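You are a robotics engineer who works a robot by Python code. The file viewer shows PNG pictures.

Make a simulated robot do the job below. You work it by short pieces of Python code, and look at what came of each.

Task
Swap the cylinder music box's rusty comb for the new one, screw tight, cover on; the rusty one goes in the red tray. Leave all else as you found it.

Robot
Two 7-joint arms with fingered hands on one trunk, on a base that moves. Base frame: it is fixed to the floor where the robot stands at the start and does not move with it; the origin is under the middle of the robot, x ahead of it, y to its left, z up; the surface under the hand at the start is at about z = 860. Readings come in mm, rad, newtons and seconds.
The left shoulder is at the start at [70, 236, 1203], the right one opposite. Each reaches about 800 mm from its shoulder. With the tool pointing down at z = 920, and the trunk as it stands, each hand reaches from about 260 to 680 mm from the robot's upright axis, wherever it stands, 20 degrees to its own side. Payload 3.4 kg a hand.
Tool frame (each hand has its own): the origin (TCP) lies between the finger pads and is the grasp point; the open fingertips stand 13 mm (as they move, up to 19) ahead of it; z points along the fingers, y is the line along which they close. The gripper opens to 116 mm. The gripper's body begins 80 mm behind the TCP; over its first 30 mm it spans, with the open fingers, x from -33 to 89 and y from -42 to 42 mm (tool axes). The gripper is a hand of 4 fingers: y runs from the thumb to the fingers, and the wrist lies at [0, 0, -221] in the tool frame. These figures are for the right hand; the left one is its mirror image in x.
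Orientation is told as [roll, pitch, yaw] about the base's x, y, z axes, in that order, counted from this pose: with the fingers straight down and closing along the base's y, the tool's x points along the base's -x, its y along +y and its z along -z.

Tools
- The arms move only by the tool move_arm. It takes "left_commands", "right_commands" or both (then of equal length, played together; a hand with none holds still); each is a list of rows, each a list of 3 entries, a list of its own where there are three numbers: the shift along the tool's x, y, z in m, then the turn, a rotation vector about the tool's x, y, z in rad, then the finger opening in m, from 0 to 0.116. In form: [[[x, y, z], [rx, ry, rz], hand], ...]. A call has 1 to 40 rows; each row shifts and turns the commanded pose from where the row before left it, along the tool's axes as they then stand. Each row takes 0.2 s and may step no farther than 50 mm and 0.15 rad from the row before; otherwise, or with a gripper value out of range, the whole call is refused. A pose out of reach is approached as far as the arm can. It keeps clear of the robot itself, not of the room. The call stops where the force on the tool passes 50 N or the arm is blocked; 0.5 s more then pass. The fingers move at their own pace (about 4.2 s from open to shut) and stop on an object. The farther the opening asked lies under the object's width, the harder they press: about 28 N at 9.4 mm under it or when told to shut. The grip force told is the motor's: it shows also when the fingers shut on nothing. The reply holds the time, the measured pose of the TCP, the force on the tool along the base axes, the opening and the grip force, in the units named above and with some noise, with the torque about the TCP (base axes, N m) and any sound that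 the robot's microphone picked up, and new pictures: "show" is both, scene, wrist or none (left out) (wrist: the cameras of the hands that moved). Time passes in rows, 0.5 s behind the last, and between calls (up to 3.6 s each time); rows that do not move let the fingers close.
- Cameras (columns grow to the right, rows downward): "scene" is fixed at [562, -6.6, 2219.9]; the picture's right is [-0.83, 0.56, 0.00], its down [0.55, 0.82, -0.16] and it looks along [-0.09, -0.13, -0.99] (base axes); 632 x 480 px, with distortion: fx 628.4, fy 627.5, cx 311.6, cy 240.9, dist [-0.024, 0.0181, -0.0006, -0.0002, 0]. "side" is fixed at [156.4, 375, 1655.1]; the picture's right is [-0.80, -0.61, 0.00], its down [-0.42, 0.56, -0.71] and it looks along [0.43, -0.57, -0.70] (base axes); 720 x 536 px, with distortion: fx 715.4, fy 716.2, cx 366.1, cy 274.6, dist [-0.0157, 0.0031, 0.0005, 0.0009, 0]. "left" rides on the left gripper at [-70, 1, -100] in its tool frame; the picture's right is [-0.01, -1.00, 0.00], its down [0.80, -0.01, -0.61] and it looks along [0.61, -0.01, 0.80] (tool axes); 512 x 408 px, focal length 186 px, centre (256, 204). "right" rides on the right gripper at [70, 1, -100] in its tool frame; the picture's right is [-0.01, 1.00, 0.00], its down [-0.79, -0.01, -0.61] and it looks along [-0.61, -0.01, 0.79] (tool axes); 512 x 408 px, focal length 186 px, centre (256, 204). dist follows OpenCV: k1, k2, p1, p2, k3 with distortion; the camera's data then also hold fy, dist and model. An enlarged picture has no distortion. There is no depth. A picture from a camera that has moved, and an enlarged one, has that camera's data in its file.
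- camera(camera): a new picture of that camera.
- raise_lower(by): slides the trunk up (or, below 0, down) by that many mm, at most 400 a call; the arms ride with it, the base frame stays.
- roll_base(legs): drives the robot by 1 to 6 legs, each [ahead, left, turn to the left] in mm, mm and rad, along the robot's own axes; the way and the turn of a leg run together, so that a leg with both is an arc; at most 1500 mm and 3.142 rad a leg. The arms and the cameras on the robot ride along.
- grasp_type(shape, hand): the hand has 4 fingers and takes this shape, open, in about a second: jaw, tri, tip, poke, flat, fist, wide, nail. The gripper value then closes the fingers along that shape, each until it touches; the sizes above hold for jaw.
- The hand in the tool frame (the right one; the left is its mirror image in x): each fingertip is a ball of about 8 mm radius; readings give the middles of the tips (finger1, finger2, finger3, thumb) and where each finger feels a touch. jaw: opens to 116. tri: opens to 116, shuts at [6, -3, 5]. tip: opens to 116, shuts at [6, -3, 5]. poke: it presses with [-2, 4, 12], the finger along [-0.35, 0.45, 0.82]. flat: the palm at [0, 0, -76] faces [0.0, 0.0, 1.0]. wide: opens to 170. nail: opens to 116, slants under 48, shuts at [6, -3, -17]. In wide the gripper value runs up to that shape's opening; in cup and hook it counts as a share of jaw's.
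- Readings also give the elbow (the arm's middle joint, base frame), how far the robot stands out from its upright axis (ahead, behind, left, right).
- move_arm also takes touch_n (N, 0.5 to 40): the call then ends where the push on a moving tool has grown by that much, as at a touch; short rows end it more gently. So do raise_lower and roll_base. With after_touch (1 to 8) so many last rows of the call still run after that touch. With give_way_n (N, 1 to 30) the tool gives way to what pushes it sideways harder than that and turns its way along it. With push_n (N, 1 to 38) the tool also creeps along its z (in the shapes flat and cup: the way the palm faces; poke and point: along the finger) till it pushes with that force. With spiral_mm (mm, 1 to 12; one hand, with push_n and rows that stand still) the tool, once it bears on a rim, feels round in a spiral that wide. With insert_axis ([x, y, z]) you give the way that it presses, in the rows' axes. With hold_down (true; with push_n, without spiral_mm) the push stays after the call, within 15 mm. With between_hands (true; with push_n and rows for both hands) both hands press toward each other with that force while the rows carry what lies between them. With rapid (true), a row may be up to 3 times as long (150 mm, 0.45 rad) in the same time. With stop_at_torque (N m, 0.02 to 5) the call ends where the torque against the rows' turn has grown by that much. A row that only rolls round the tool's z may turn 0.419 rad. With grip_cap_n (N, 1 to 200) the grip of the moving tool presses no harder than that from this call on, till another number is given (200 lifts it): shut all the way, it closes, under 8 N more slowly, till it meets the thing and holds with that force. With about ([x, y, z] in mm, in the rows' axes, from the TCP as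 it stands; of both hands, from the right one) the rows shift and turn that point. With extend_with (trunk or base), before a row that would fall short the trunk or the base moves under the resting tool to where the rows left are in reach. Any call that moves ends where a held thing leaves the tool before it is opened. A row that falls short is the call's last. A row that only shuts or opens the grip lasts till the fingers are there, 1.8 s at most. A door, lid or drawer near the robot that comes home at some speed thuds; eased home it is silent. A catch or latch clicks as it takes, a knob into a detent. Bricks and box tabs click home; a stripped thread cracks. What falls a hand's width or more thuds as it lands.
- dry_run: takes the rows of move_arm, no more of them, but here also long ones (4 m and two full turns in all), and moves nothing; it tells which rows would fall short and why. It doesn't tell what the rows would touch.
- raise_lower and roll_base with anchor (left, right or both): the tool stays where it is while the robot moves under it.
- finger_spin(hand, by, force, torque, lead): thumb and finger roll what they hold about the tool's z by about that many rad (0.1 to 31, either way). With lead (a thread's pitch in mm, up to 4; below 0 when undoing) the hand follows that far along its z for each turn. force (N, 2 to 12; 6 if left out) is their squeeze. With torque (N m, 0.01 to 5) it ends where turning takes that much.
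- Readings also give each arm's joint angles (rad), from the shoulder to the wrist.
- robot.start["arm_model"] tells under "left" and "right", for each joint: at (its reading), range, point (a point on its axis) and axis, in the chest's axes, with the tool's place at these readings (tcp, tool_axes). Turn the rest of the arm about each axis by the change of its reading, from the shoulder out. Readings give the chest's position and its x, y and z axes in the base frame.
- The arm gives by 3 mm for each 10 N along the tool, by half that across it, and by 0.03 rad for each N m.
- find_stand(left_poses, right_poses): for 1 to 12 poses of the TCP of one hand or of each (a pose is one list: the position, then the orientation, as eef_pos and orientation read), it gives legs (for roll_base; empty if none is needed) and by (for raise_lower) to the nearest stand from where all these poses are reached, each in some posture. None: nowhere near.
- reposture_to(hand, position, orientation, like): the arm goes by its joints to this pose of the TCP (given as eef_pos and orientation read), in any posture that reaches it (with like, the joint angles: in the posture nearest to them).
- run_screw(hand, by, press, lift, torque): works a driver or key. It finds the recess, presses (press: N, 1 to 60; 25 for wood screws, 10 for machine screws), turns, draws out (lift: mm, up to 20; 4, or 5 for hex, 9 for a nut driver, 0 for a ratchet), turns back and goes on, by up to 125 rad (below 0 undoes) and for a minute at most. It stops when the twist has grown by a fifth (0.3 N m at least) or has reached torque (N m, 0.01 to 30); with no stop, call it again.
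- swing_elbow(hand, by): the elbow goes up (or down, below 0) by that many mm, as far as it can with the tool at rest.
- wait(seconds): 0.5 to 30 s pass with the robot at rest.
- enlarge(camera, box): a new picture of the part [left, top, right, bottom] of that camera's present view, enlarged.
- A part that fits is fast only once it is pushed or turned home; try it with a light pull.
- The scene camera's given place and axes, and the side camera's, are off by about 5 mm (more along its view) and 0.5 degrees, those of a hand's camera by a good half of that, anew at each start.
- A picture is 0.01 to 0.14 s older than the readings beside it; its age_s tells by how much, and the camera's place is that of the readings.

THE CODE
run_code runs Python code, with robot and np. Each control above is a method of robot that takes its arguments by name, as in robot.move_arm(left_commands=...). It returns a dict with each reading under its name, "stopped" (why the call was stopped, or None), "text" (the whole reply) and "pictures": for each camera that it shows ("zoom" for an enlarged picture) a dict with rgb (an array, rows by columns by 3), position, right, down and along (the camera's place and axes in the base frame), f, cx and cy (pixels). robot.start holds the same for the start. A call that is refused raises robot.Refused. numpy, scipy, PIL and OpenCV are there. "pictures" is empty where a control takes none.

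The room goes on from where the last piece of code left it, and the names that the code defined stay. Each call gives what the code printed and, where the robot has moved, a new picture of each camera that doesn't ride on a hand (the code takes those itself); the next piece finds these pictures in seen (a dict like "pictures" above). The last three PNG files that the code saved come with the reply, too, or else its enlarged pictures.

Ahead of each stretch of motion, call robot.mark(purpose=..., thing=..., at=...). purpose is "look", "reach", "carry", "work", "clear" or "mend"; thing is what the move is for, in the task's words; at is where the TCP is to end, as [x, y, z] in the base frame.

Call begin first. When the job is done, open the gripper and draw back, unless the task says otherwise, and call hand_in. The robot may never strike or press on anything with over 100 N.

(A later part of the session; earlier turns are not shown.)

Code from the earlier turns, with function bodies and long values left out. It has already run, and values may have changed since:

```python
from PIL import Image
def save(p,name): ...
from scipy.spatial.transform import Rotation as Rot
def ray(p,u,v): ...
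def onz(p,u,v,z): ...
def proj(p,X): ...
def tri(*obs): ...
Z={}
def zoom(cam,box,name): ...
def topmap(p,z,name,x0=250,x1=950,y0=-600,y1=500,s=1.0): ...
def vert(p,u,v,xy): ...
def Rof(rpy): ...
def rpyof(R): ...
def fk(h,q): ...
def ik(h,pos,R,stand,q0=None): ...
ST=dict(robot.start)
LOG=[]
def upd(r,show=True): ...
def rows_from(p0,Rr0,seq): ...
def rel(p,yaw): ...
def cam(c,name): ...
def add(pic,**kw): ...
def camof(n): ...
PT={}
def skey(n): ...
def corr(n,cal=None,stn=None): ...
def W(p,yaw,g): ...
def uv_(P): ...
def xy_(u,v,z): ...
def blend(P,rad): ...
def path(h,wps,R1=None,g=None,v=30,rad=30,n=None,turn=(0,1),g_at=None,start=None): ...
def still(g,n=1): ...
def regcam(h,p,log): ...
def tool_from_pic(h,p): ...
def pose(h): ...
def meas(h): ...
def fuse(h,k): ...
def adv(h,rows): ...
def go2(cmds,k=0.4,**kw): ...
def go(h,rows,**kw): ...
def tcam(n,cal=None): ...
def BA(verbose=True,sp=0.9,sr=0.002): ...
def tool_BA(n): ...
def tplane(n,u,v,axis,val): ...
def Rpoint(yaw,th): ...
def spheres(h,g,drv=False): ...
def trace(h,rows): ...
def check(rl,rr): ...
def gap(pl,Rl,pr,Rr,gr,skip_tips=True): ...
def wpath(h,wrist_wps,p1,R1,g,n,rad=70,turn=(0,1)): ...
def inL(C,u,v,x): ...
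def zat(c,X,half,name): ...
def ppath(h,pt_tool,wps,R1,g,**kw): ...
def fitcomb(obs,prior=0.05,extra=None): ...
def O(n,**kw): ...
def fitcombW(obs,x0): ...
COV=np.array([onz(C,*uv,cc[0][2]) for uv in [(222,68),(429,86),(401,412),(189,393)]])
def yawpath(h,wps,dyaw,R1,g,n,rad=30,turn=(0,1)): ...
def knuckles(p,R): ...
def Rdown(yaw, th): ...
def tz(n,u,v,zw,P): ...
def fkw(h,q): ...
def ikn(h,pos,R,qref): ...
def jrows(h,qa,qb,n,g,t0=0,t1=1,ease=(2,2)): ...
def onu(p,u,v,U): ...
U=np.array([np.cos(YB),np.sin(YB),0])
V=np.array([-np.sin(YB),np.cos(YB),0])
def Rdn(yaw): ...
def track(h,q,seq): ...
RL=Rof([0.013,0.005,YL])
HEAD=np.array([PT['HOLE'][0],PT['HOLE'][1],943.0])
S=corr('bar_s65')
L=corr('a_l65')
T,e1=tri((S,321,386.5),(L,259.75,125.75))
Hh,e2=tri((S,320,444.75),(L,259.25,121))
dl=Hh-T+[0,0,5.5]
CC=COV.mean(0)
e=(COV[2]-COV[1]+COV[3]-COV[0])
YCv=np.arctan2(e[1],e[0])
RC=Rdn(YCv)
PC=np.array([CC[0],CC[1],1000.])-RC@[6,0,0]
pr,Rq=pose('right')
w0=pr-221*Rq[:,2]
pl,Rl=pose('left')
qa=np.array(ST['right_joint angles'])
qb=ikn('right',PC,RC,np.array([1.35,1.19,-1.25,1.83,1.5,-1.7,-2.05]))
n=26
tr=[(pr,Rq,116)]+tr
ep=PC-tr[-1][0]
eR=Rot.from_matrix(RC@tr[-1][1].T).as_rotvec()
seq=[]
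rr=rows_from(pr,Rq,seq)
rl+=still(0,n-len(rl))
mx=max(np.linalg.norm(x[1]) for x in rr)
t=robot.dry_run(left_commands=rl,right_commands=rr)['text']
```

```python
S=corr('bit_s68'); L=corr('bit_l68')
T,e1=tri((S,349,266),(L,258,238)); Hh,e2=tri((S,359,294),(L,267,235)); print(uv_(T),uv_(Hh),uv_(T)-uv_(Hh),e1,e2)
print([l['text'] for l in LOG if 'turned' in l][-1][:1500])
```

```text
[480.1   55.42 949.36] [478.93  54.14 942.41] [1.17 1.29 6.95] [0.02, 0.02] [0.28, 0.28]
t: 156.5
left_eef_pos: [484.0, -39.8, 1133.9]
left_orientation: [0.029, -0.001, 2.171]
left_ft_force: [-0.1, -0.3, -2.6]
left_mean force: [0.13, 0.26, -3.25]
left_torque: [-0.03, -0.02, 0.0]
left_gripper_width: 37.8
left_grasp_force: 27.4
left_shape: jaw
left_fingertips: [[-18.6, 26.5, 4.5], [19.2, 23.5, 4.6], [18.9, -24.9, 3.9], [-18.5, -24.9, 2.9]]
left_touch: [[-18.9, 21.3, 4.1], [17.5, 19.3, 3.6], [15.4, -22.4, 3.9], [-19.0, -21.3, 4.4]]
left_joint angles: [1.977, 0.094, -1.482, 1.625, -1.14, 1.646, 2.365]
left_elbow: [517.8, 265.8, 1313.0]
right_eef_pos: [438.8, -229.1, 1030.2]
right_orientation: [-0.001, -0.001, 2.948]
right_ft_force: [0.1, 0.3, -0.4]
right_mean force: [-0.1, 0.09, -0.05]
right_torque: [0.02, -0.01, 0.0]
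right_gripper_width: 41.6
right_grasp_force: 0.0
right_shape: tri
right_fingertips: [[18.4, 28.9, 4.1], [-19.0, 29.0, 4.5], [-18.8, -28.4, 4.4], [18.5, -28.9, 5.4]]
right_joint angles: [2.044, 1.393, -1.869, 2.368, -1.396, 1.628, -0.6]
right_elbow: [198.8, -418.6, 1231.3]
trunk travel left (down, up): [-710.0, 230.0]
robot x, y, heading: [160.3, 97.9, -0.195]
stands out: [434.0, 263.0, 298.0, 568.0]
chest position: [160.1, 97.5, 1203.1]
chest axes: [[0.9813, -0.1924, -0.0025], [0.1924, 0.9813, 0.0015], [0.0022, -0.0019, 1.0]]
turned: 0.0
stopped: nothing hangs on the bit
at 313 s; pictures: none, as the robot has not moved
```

```python
pl,Rl=pose('left'); d=-1.0*U-1.1*V+np.array([0,0,-2.2])
robot.mark(purpose='work',thing='screw',at=[float(x) for x in pl+d+[0,0,-12]])
r=go('left',rows_from(pl,Rl,[(pl+d,Rl,0)]))
zoom('side',[315,355,405,422],'bit_s69')
r=upd(robot.run_screw(hand='left',by=125,press=15,lift=4)); print(r['text'][-400:]); fuse('left',1.0)
zoom('side',[315,355,405,422],'bit_s70'); zoom('left',[230,98,290,146],'bit_l70')
```

```text
t 313.4 stopped: None [] {"left joints allow a turn about the tool's z of": [2.618, -3.316], 'left_touch': [[-19.7, 20.8, 4.3], [16.2, 19.7, 4.8], [14.9, -21.9, 3.5], [-18.8, -20.7, 4.1]]}
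  left [480.2, -36.8, 1101.5] [0.014, 0.006, -0.146] F [-0.7, 0.5, -3.1] T [-0.02, 0.02, -0.01] w 37.5 g 27.6
  right [410.1, -284.0, 998.9] [-0.004, 0.001, 0.888] F [-0.7, -0.4, -1.2] T [-0.02, 0.01, 0.02] w 115.3 g 0.2
  est left [ 479.54  -37.93 1101.65] [  13.     5.7 -145.2] resid [0.99 0.57 0.31] [ 0.5 -0.3 -0.3]
  tips [[-18.6, 26.5, 4.5], [19.2, 23.5, 4.6], [18.9, -24.9, 3.9], [-18.5, -24.9, 2.9]]
t 334.7 stopped: the twist has grown [] {'turned': 0.0, 'heard': 'click', 'left_touch': [[-17.6, 22.5, 4.0], [17.0, 18.4, 4.6], [16.3, -22.3, 3.9], [-20.5, -20.1, 2.7]]}
  left [480.3, -41.2, 1089.9] [0.042, 0.009, -0.104] F [-0.6, 0.1, -7.2] T [0.05, 0.03, 0.26] w 37.5 g 28.0
  right [410.4, -284.1, 999.0] [-0.003, -0.001, 0.888] F [-0.4, 0.2, -0.4] T [0.01, 0.01, -0.01] w 115.3 g 0.0
 [1.319, 1.199, -1.21, 1.855, 1.511, -1.712, -2.019]
right_elbow: [120.7, -383.6, 1179.3]
trunk travel left (down, up): [-709.0, 231.0]
robot x, y, heading: [23.8, 126.8, -0.192]
stands out: [576.0, 263.0, 292.0, 552.0]
chest position: [29.5, 121.9, 1204.2]
chest axes: [[0.981, -0.1938, -0.0037], [0.1938, 0.981, 0.0016], [0.0033, -0.0023, 1.0]]
heard: click
turned: 0.0
stopped: the twist has grown
  est left [ 479.95  -41.64 1089.38] [  42.4    8.8 -105.5] resid [  0.41  -3.71 -12.27] [29.5 -0.6 39.4]
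at 335 s; pictures: scene, side, bit_s69.png, bit_s70.png, bit_l70.png
```

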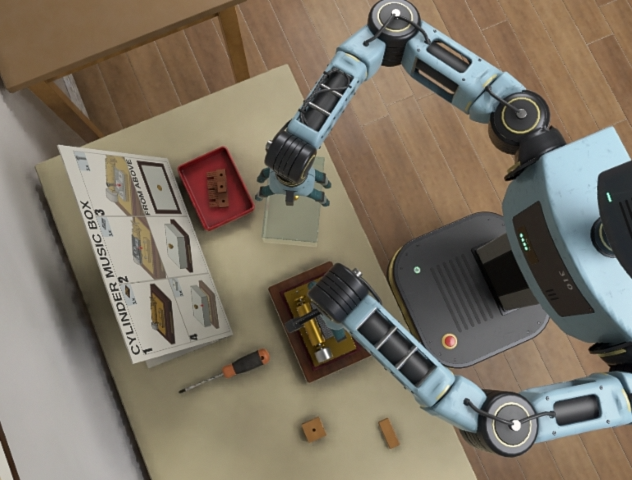

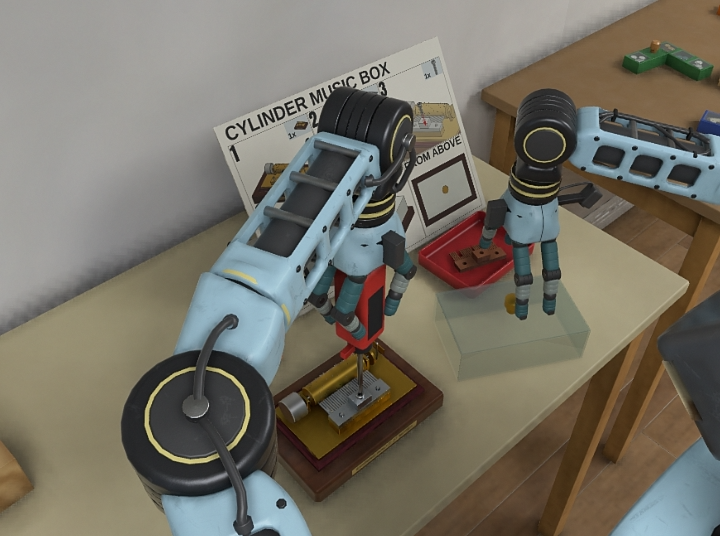

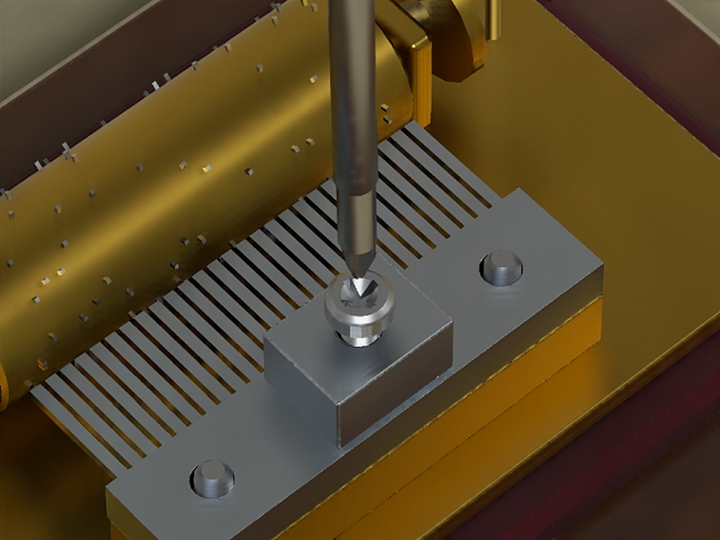

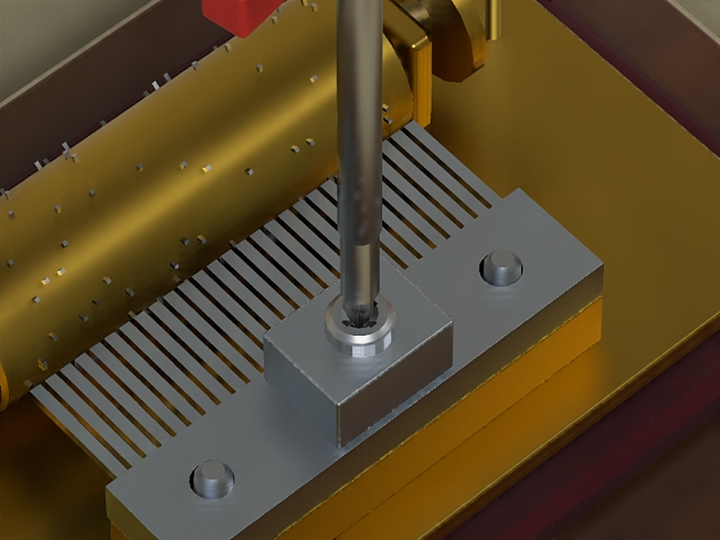

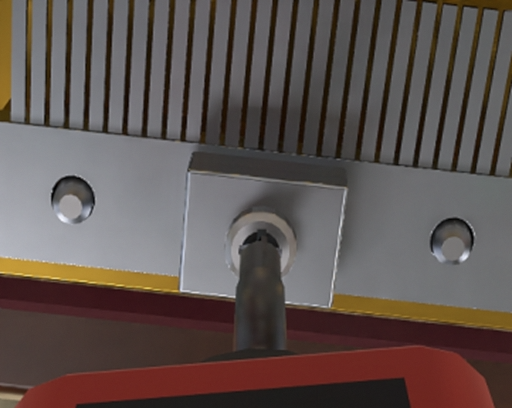

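```python
print(r['text'][:700])
robot.mark(purpose='clear',thing='screw',at=[float(x) for x in pose('left')[0]+[0,0,20]])
rows=[[[0,0,-0.0003],[0,0,-0.015],0],[[0,0,-0.0007],[0,0,-0.012],0],[[0,0,-0.0015],[0,0,0],0],[[0,0,-0.0025],[0,0,0],0],[[0,0,-0.004],[0,0,0],0],[[0,0,-0.005],[0,0,0],0],[[0,0,-0.005],[0,0,0],0]]
r=go('left',rows,k=0.8,touch_n=7)
zoom('side',[315,355,405,422],'bit_s71'); zoom('left',[230,98,290,146],'bit_l71'); zat('right',HEAD,25,'bit_r71')
```

```text
t: 334.7
left_eef_pos: [480.3, -41.2, 1089.9]
left_orientation: [0.042, 0.009, -0.104]
left_ft_force: [-0.6, 0.1, -7.2]
left_torque: [0.05, 0.03, 0.26]
left_gripper_width: 37.5
left_grasp_force: 28.0
left_shape: jaw
left_fingertips: [[-18.7, 27.3, 4.1], [19.2, 23.0, 4.7], [18.9, -24.9, 3.9], [-19.7, -25.0, 2.2]]
left_touch: [[-17.6, 22.5, 4.0], [17.0, 18.4, 4.6], [16.3, -22.3, 3.9], [-20.5, -20.1, 2.7]]
left_joint angles: [1.785, -0.098, -1.497, 1.049, -1.417, 1.759, -0.316]
left_elbow: [387.7, 241.8, 1260.4]
right_eef_pos: [410.4, -284.1, 999.0]
right_orientation: [-0.003, -0.001, 0.888]
right_ft_force: [-0.4, 0.2, -0.4]
right_torque: [0.01, 0.01, -0.01]
right_gripper_width: 115.3
right_gra
t 336.2 stopped: stopped in row 5 (left hand): the force on the tool changed by as much as was asked; the commanded pose now lies on the row's line, as far along as the tool got [] {"left joints allow a turn about the tool's z of": [2.618, -3.316], 'left_touch': [[-18.8, 21.8, 3.1], [16.4, 18.7, 4.9], [14.6, -20.7, 4.5], [-19.8, -20.0, 2.6]], 'stopped in row 5 (left hand)': "the force on the tool changed by as much as was asked; the commanded pose now lies on the row's line, as far along as the tool got"}
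  left [478.5, -39.3, 1088.4] [0.038, 0.0, -0.095] F [0.4, 0.7, -2.5] T [-0.02, 0.01, -0.02] w 37.4 g 28.2
  right [410.0, -284.1, 998.8] [-0.003, -0.001, 0.888] F [0.1, -0.6, 0.7] T [-0.01, 0.0, -0.02] w 115.3 g 0.0
  est left [ 478.2   -40.3  1089.04] [ 38.5   1.  -95.3] resid [ -1.83   2.15 -19.32] [ -4.6  -6.3 -16.7]
  tips [[-18.0, 25.9, 4.0], [19.2, 23.0, 4.7], [18.9, -24.9, 3.9], [-19.7, -25.0, 2.2]]
at 336 s; pictures: scene, side, bit_s71.png, bit_l71.png, bit_r71.png
```

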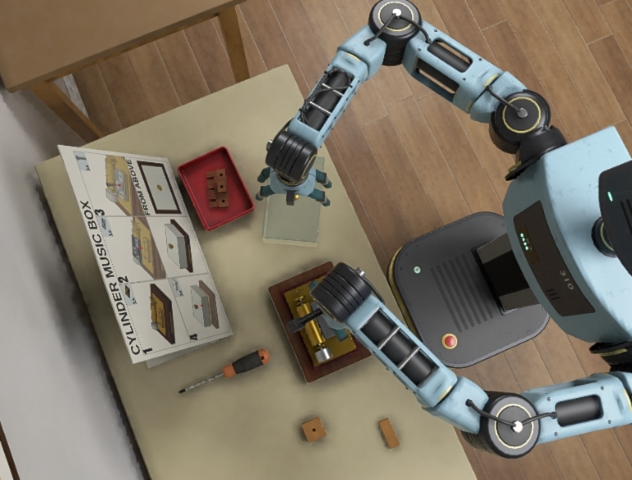

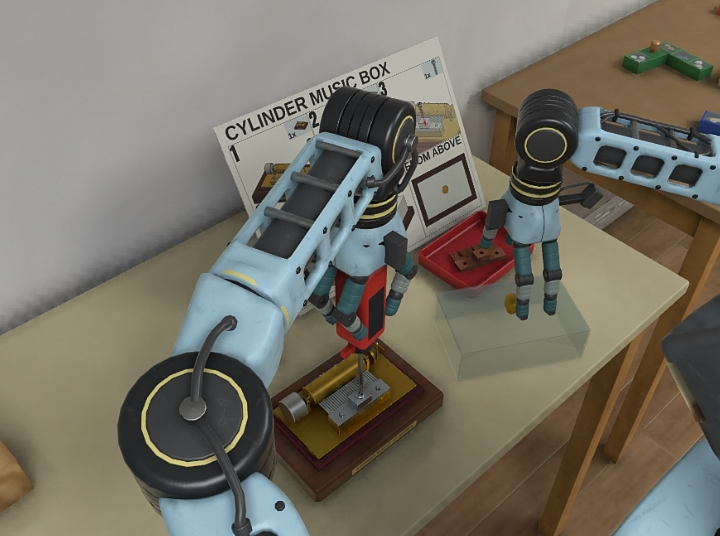

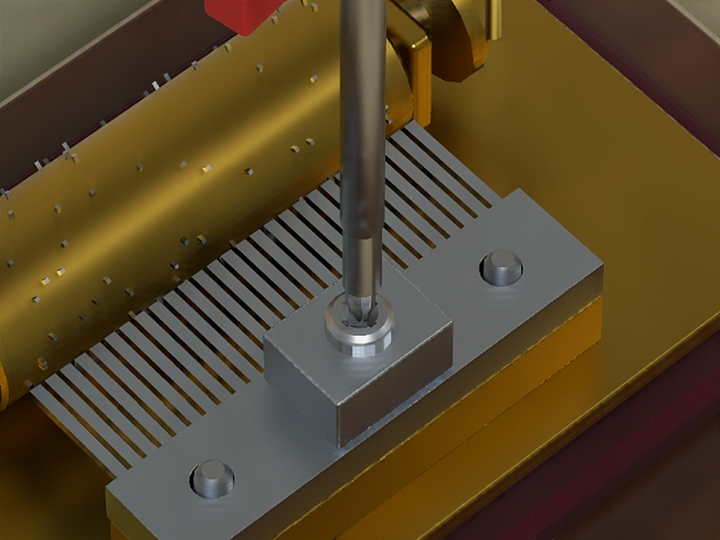

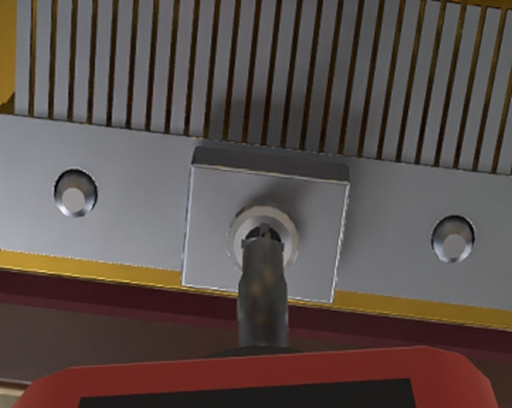

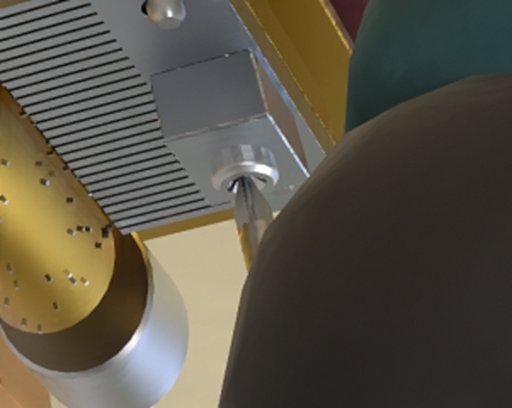

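```python
pl,Rl=pose('left')
r=go('left',rows_from(pl,Rl,[(pl+[0,0,z],Rl,0) for z in(1.5,4,8,13,18)]),k=0.6,touch_n=7)
zoom('side',[300,340,420,430],'bit_s72'); zoom('left',[230,98,290,146],'bit_l72'); zat('right',HEAD,25,'bit_r72')
print([k for k in Z if '_s' in k][:40])
```

```text
t 337.7 stopped: None [] {"left joints allow a turn about the tool's z of": [2.618, -3.316], 'left_touch': [[-18.8, 22.2, 4.1], [17.5, 18.9, 4.1], [14.6, -21.9, 3.7], [-19.7, -20.5, 3.1]]}
  left [479.8, -41.7, 1107.1] [0.041, 0.004, -0.085] F [0.0, 0.5, -2.7] T [-0.01, -0.03, -0.01] w 37.4 g 28.3
  right [410.0, -284.1, 998.9] [-0.003, -0.001, 0.888] F [-0.8, -0.2, -0.8] T [0.02, -0.01, 0.01] w 115.3 g 0.0
  est left [ 479.02  -41.18 1106.48] [ 39.6   2.8 -89.7] resid [ 1.35 -1.46 -0.92] [2.1 2.9 9.4]
  tips [[-18.0, 25.9, 4.0], [19.2, 23.0, 4.7], [18.9, -24.9, 3.9], [-19.7, -25.0, 2.2]]
['box_s0', 'box_s1', 'stand_s0', 'tray_s0', 'blk_s1', 'knob_s3', 'box_s6', 'box_s7', 'hand_s8', 'tip_s12', 'tip_s13', 'tip_s14', 'tip_s15', 'tip_s16', 'tip2_s16', 'tip_s17', 'tip2_s17', 'card_s17', 'tip_s18', 'tip2_s18', 'oc_s19', 'oc_s20', 'oc_s21', 'oc_s22', 'oc_s23', 'ped_s24', 'nc_s31', 'nc_s32', 'nc_s33', 'sc_s39', 'ly_s39', 'nail_s39', 'hand_s39', 'S_s0', 'ly_s40', 'ly_s41', 'ly_s42', 'ly_s43', 'ly_s47', 'ly_s49']
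at 338 s; pictures: scene, side, bit_s72.png, bit_l72.png, bit_r72.png
```

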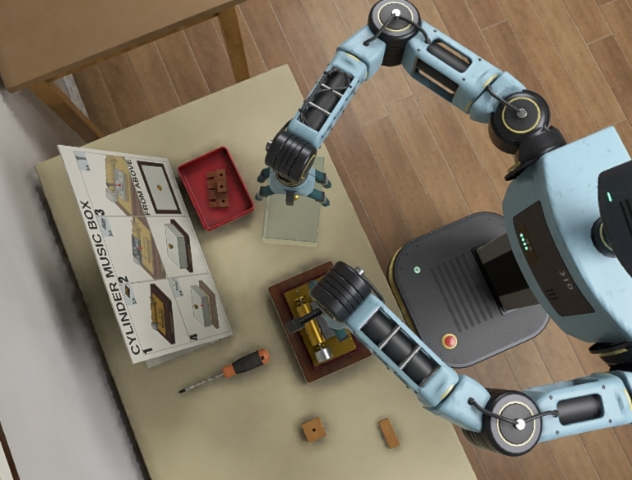

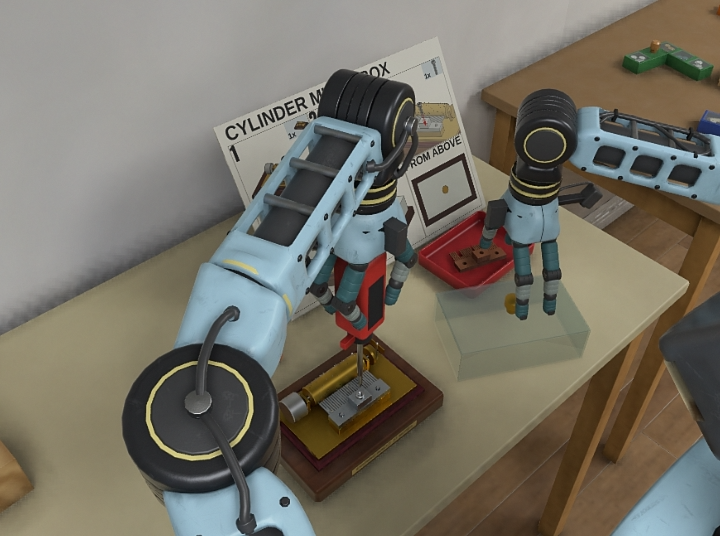

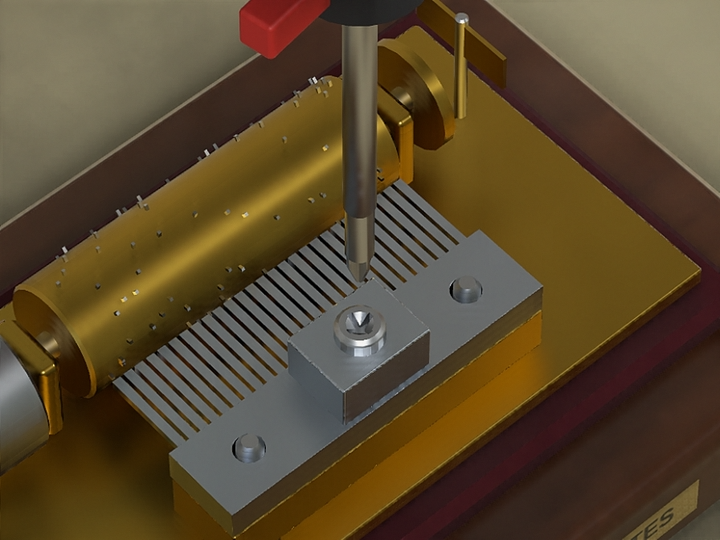

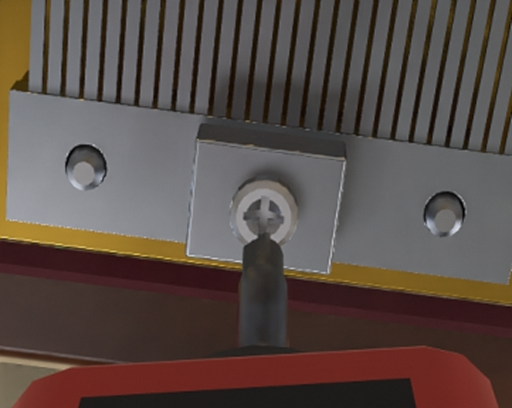

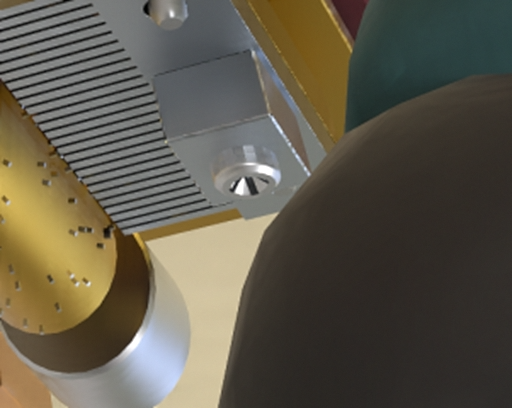

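```python
ims=[]
for n in ['box_s7','tip_s12','bit_s72']:
    P=corr(n); u,v=proj(P,PT['HOLE']+[0,0,3]); s=P['f']/Z['bit_s72']['f']*60
    ims.append(np.array(Image.fromarray(Z[n]['rgb']).resize((480,480),Image.BICUBIC,box=(u-s,v-s,u+s,v+s))))
Image.fromarray(np.hstack(ims)).save('c.png')
zoom('right',[110,0,400,231],'cov_r72'); zoom('side',[420,250,610,392],'cov_s72')
```

```text
Traceback (most recent call last):
  File "code134", line 4, in <module>
    ims.append(np.array(Image.fromarray(Z[n]['rgb']).resize((480,480),Image.BICUBIC,box=(u-s,v-s,u+s,v+s))))
                        ~~~~~~~~~~~~~~~~~~~~~~~~~~~~~~~~~~~^^^^^^^^^^^^^^^^^^^^^^^^^^^^^^^^^^^^^^^^^^^^^^^
ValueError: box can't exceed original image size
at 338 s; pictures: none, as the robot has not moved
```

```python
ims=[]
for n in ['box_s7','tip_s13','tip_s14','bit_s72']:
    P=corr(n); u,v=proj(P,PT['HOLE']+[0,0,3]); s=P['f']/Z['bit_s72']['f']*60
    ims.append(np.array(Image.fromarray(Z[n]['rgb']).transform((400,400),Image.EXTENT,(u-s,v-s,u+s,v+s),Image.BICUBIC)))
Image.fromarray(np.hstack(ims)).save('c.png')
zoom('right',[110,0,400,231],'cov_r72'); zoom('side',[420,250,610,392],'cov_s72')
```

```text
at 338 s; pictures: c.png, cov_r72.png, cov_s72.png
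```

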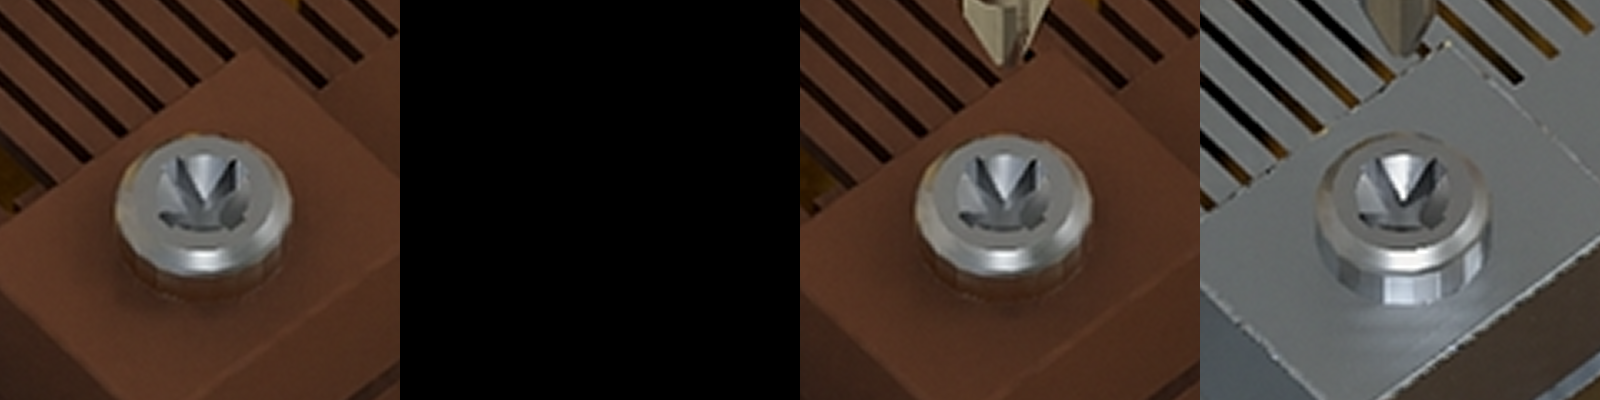

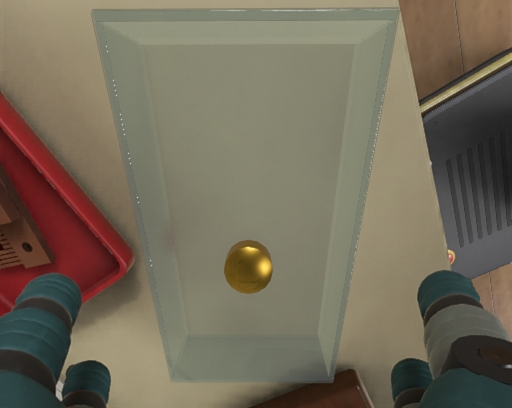

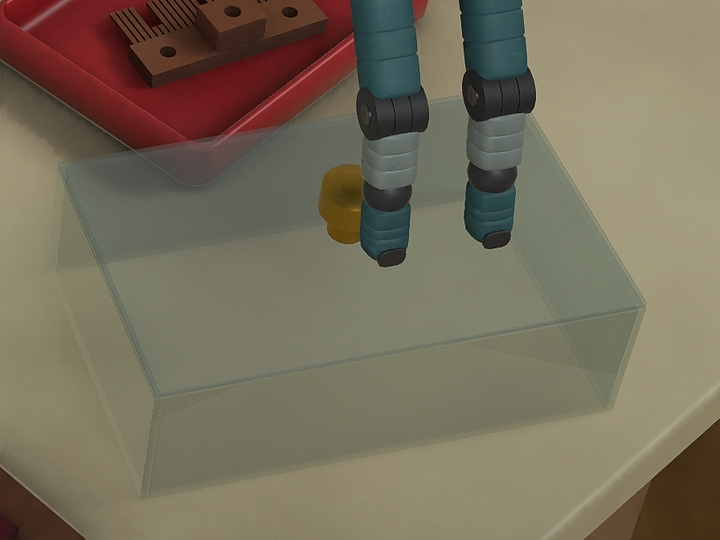

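```python
Rr_=corr('cov_r72'); S=corr('cov_s72'); pr,Rq=pose('right')
for nm,a,b in (('FL',(171,381),(60,164)),('NL',(333,383),(155,397)),('NR',(399,9),(646,305))):
    X,e=tri((Rr_,*a),(S,*b)); print(nm,X,e,Rq.T@(X-pr))
Cn=np.array([onz(Rr_,*a,919) for a in((92,9),(399,9),(333,383),(171,381))]); print(Cn,(Cn-pr)@Rq, Cn.mean(0),(Cn.mean(0)-pr)@Rq)
print('tray corner',(onz(Rr_,134,260,886)-pr)@Rq)
print('bottoms',onz(S,141,498,860),onz(S,612,409,860))
print({k:uv_(PT[k]).round(1) for k in PT})
print([ (l['t'],l['right_shape'],l['right_fingertips'],l.get('right_touch')) for l in LOG[5:7]])
```

```text
FL [ 510.55 -256.28  920.21] [0.36, 0.36] [-85.91 -59.39  79.62]
NL [ 421.4  -180.84  920.31] [0.56, 0.56] [-87.98  57.38  79.36]
NR [ 302.94 -325.4   919.59] [0.52, 0.52] [98.92 57.74 80.1 ]
[[ 392.87 -399.55  919.  ]
 [ 303.22 -325.14  919.  ]
 [ 422.41 -179.54  919.  ]
 [ 512.   -255.73  919.  ]] [[ 99.49 -58.81  80.86]
 [ 98.53  57.68  80.7 ]
 [-89.63  57.42  80.66]
 [-87.26 -60.16  80.83]] [ 407.63 -289.99  919.  ] [ 5.28 -0.97 80.76]
tray corner [ -9.88 -78.77 113.87]
bottoms [ 421.43 -182.63  860.  ] [ 302.42 -326.14  860.  ]
{'screw': array([478.8,  54.5, 937.9]), 'pinR': array([478.7,  24.3, 924.8]), 'pinL': array([478.5,  84.4, 925. ]), 'fly': array([527. , -17.5, 935.6]), 'knob': array([506.9,  54.4, 974. ]), 'brNR': array([460.7, -28.5, 900.6]), 'ocNR': array([469. ,  11.5, 921.8]), 'ocFL': array([488.4,  97.4, 921.9]), 'ocNL': array([468.8,  97.2, 921.7]), 'nC': array([465.1, 321.4, 890.4]), 'nR': array([464.4, 291.4, 878.4]), 'nL': array([465.5, 351.5, 878.4]), 'nNR': array([454.3, 278.6, 878.4]), 'nNL': array([455.8, 364.6, 878.4]), 'nTR': array([496.6, 281.1, 878.1]), 'nTL': array([497.7, 360.8, 876.9]), 'blk': array([605.9, 255.1, 880.3]), 'bNR': array([586.2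, 235.2, 880.2]), 'bNL': array([586. , 274.7, 880.3]), 'bFL': array([625.4, 275.1, 880.2]), 'bFR': array([625.8, 235.4, 880.3]), 'sH': array([727.6, 450.4, 930.8]), 'sNRt': array([679. , 410.8, 930.7]), 'sNRb': array([678.9, 410.9, 861.1]), 'sNLb': array([671.8, 479.5, 861.1]), 'cFR': array([564.5, -38.6, 950.6]), 'cNR': array([449. , -38.4, 950.6]), 'cNL': array([448.1, 147. , 950.6]), 'cFL': array([565.1, 146.8, 950.6]), 'dTop': array([ 727.2,  451.9, 1087.2]), 'p1': array([746.3, 467. , 989.9]), 'p2': array([748.9, 439.9, 990.2]), 'p3': array([ 749. ,  440.7, 1055.9]), 'p4': array([ 746.4,  466.7, 1055.6]), 'tip12': array([597.5, 148.1, 972.6]), 'red12': array([ 567.1,  160.4, 1075.7]), 'tip14': array([477.3,  55.5, 952.6]), 'boFL': array([487.3,  66.2, 933.3]), 'boNL': array([469.9,  66.2, 933.5]), 'boNR': array([469.9,  42.5, 933.6]), 'boFR': array([487.5,  42.4, 933.5]), 'head16': array([479.4,  54.7, 943.3]), 'head17': array([479.5,  53.6, 943. ]), 'tip17': array([479. ,  53.6, 953. ]), 'head19': array([479.1,  54.6, 943.3]), 'tHead': array([ 588.5, -298.3,  897.7]), 'tHL': array([ 597. , -270.8,  872.2]), 'tHR': array([ 579.4, -328.3,  872.2]), 'tboNL': array([ 583.6, -285.3,  884.9]), 'tboFL': array([ 600.3, -290.5,  884.9]), 'tboFR': array([ 593.2, -313.1,  885. ]), 'tboNR': array([ 576.6, -307.8,  885. ]), 'tNR': array([ 566.1, -337.6,  872.2]), 'pedH': array([478.7,  54.4, 914.1]), 'peFL': array([488.1,  97.2, 914.1]), 'peNR': array([469. ,  11.7, 914.2]), 'peFR': array([488.4,  11.7, 914.1]), 'peNL': array([468.7,  96.9, 914.1]), 'C31': array([479. ,  54.8, 950.4]), 'L31': array([478.1,  85.2, 939.3]), 'NL31': array([467.9,  97.8, 939.3]), 'FL31': array([487.9,  98.3, 939.4]), 'bNL31': array([470. ,  66.5, 950.4]), 'bFL31': array([487.5,  66.8, 950.5]), 'bNR31':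 array([470.8,  42.4, 949.4]), 'TL31': array([509.7,  95.9, 938. ]), 'bFR31': array([487.9,  43.3, 950.2]), 'HOLE': array([479. ,  54.4, 934. ]), 'lyH': array([ 586.3, -170.6,  864.9]), 'lyT': array([ 596.2, -142.4,  862.3]), 'cvA': array([ 550.8, -152.8,  919.2]), 'cvAb': array([ 550.8, -152.9,  860.2])}
[(12.7, 'tri', [[19.0, 16.4, 3.7], [-18.4, 5.5, -0.1], [-18.4, -5.3, 0.0], [18.9, -17.6, 3.8]], [[19.6, 12.0, 3.4], None, None, [18.5, -13.4, 3.9]]), (15.3, 'tri', [[19.1, 17.0, 3.8], [-18.6, 5.6, 0.6], [-20.1, -5.1, 1.0], [18.9, -17.6, 3.8]], [[18.6, 12.1, 4.0], None, None, [19.2, -12.0, 4.2]])]
at 338 s; pictures: none, as the robot has not moved
```

```python
pl,Rl=pose('left')
T,e=tri((corr('bit_s72'),360,281),(corr('bit_l72'),264,232)); TIP2=Rl.T@(T-pl); print('tip in tool',TIP2,e)
robot.mark(purpose='reach',thing='cover',at=[float(pr[0]),float(pr[1]),903.])
r=upd(robot.grasp_type(shape='wide',hand='right')); print(r['right_fingertips']); fuse('right',0.3)
pr,Rq=pose('right'); CC=np.array([407.0,-290.5,919.5]); PG=np.array([CC[0],CC[1],903.])-RC@[3,0,0]
RL2=Rof([0.025,0.003,-0.105]); PK=xy_(588,451,1118)
n=17
rl=path('left',[pl+[0,0,28],PK],RL2,g=0,n=n,rad=25)
rr=path('right',[PG+[0,0,50],PG],RC,g=140,n=n)
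check(rl,rr); print(max(np.linalg.norm(x[0]) for x in rl)); print(robot.dry_run(left_commands=rl,right_commands=rr)['text'][:100])
```

```text
tip in tool [ -2.75  -4.64 156.36] [0.42, 0.42]
t 338.6 stopped: None [] {'left_touch': [[-19.7, 22.0, 3.8], [17.3, 18.2, 3.7], [14.9, -21.5, 4.5], [-19.4, -19.2, 3.3]]}
  left [480.1, -41.4, 1107.1] [0.041, 0.004, -0.085] F [-1.4, -0.5, -3.6] T [0.02, 0.01, 0.03] w 37.4 g 28.1
  right [410.1, -284.0, 998.9] [-0.003, -0.001, 0.888] F [-0.4, -1.3, 1.2] T [-0.03, 0.0, 0.0] w 170.1 g 0.0
[[18.7, 93.0, -12.9], [-18.6, 92.8, -13.0], [-18.6, -94.1, -13.2], [19.1, -93.1, -13.6]]
  est right [ 410.13 -284.84  999.63] [ -1.9  -0.  886.5] resid [-0.03  1.2  -0.45] [-0.5 -1.8  0.8]
L [ 478.   52. 1112.] R [ 457. -201.  998.] gap 119.0 wristR 402.0 lowR 984.0
L [ 480.   58. 1125.] R [ 457. -201.  995.] gap 129.0 wristR 402.0 lowR 981.0
L [ 486.   81. 1133.] R [ 457. -201.  989.] gap 155.0 wristR 402.0 lowR 975.0
L [ 494.  110. 1132.] R [ 457. -202.  982.] gap 186.0 wristR 402.0 lowR 968.0
L [ 502.  140. 1131.] R [ 457. -202.  976.] gap 216.0 wristR 402.0 lowR 961.0
L [ 510.  170. 1130.] R [ 457. -202.  969.] gap 247.0 wristR 402.0 lowR 954.0
L [ 519.  199. 1128.] R [ 457. -203.  962.] gap 278.0 wristR 403.0 lowR 948.0
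L [ 527.  229. 1127.] R [ 457. -203.  955.] gap 309.0 wristR 403.0 lowR 941.0
L [ 535.  259. 1126.] R [ 457. -203.  948.] gap 339.0 wristR 404.0 lowR 934.0
L [ 543.  288. 1125.] R [ 457. -204.  941.] gap 370.0 wristR 404.0 lowR 927.0
L [ 551.  318. 1124.] R [ 457. -204.  934.] gap 401.0 wristR 405.0 lowR 920.0
L [ 559.  347. 1122.] R [ 457. -204.  927.] gap 432.0 wristR 406.0 lowR 913.0
L [ 568.  377. 1121.] R [ 457. -204.  920.] gap 463.0 wristR 407.0 lowR 906.0
L [ 576.  407. 1120.] R [ 457. -204.  913.] gap 493.0 wristR 408.0 lowR 899.0
L [ 583.  431. 1119.] R [ 457. -204.  908.] gap 519.0 wristR 409.0 lowR 894.0
L [ 587.  446. 1118.] R [ 457. -204.  904.] gap 534.0 wristR 410.0 lowR 890.0
L [ 588.  451. 1118.] R [ 457. -204.  903.] gap 540.0 wristR 410.0 lowR 889.0
0.030739482351220655
every row is in reach
left fingertips at the last pose, as now bent (base frame): [[685.0, 354.0, 11
at 339 s; pictures: scene, side
```

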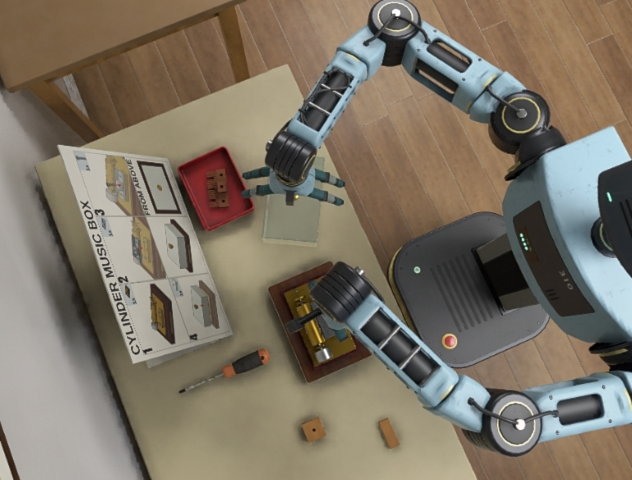

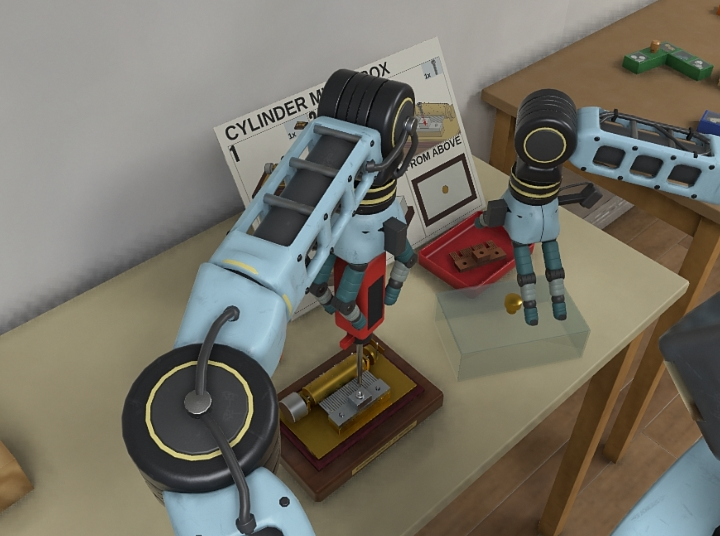

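```python
r=go2({'left':rl,'right':rr}); print(ST['right_joint angles'])
cam('right','a_r73'); zoom('side',[420,250,610,392],'cov_s73'); zoom('side',[235,320,455,510],'box_s73')
```

```text
t 343.2 stopped: None [] {"left joints allow a turn about the tool's z of": [1.745, -4.189], 'left_touch': [[-18.9, 21.8, 3.2], [17.0, 18.5, 4.2], [15.2, -20.9, 4.4], [-20.0, -20.7, 3.2]], "right joints allow a turn about the tool's z of": [5.061, -0.873]}
  left [664.8, 331.5, 1119.7] [0.026, 0.009, -0.103] F [0.2, 0.5, -4.1] T [0.02, 0.0, 0.0] w 37.4 g 28.3
  right [409.9, -289.1, 902.6] [-0.005, -0.001, 0.888] F [-0.6, 0.2, 0.6] T [0.03, 0.02, 0.03] w 139.3 g 0.2
  est left [ 664.04  329.66 1118.58] [  25.1    5.6 -104.5] resid [0.3  1.19 1.46] [0.8 6.5 1.2]
  tips [[-18.0, 25.9, 4.0], [19.2, 23.0, 4.7], [18.9, -24.9, 3.9], [-19.7, -25.0, 2.2]]
  est right [ 409.42 -288.47  902.69] [ -1.6  -0.1 886.1] resid [ 1.31 -0.74 -0.77] [-2.4 -3.3  2. ]
  tips [[18.3, 78.4, -3.2], [-18.3, 78.2, -3.8], [-19.1, -78.1, -3.1], [19.6, -78.9, -2.8]]
[1.141, 1.194, -1.293, 1.815, 1.384, -1.484, -2.046]
at 343 s; pictures: scene, side, a_r73.png, cov_s73.png, box_s73.png
```

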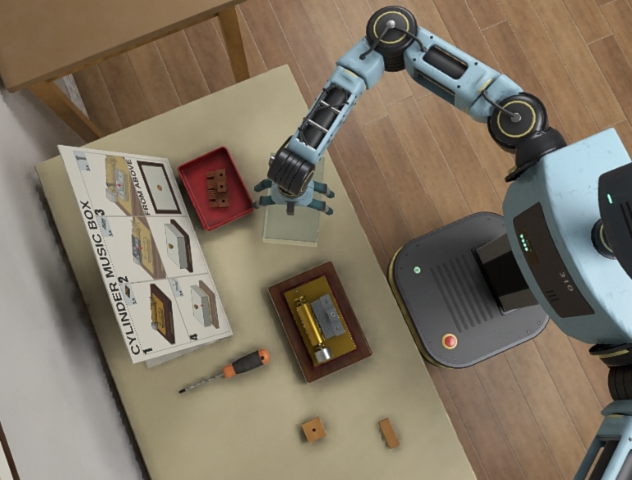

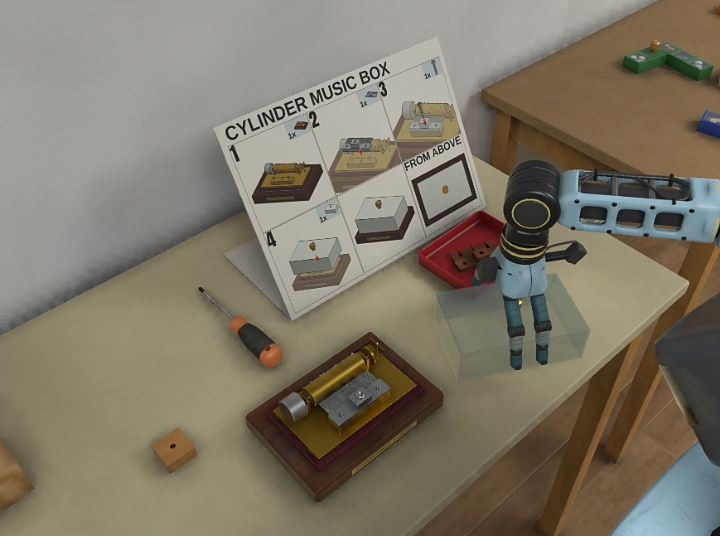

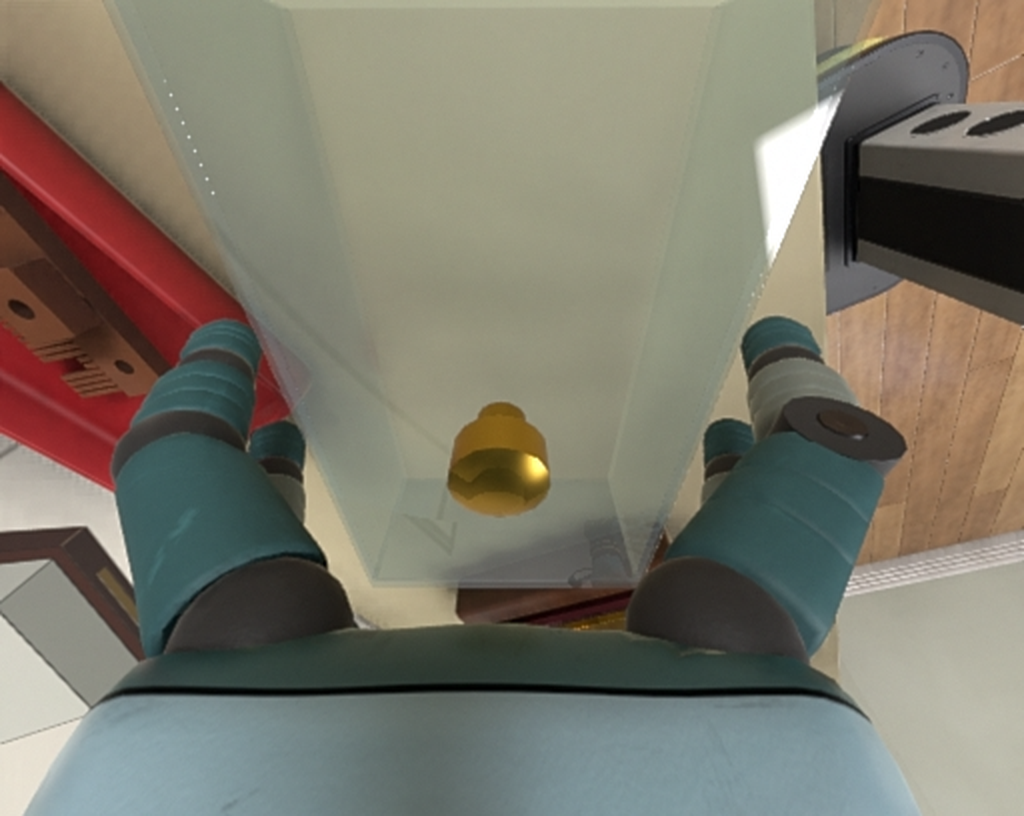

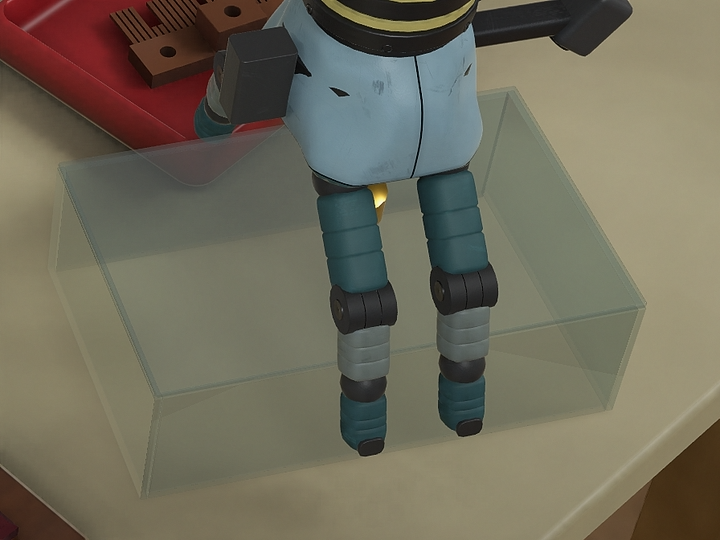

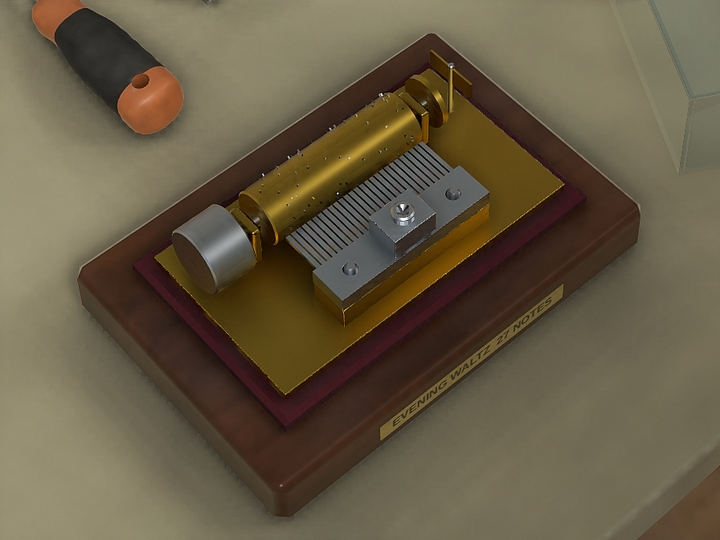

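```python
zoom('scene',[250,250,400,395],'box_t73')
r=go('right',still(102,2),grip_cap_n=18)
cam('right','a_r74'); zoom('side',[420,250,610,392],'cov_s74')
```

```text
t 344.5 stopped: None [] {'left_mean force': [0.09, 0.21, -3.23], 'right_mean force': [-0.13, -0.05, 3.06], 'right_touch': [[18.7, 59.0, -15.5], [-19.1, 58.3, -15.5], [-18.5, -57.8, -16.0], [18.8, -58.0, -15.8]], "right joints allow a turn about the tool's z of": [5.061, -0.873], 'left_touch': [[-19.5, 22.5, 4.0], [16.7, 19.7, 4.1], [15.2, -22.0, 3.8], [-19.8, -20.3, 3.3]]}
  left [664.5, 331.8, 1119.6] [0.023, 0.008, -0.103] F [0.4, 1.5, -3.1] T [0.02, 0.0, 0.01] w 37.4 g 27.6
  right [409.2, -286.8, 905.3] [-0.005, -0.001, 0.888] F [-0.1, -0.2, 5.5] T [0.01, 0.0, -0.02] w 117.2 g 17.6
  est right [ 409.45 -288.09  903.53] [ -2.9  -0.2 886.5] resid [0.05 0.97 2.1 ] [-1.8 -2.6  1.2]
  tips [[19.4, 69.8, 1.9], [-18.4, 70.0, 1.8], [-19.3, -69.3, 1.6], [18.4, -67.7, 3.4]]
at 345 s; pictures: scene, side, box_t73.png, a_r74.png, cov_s74.png
```

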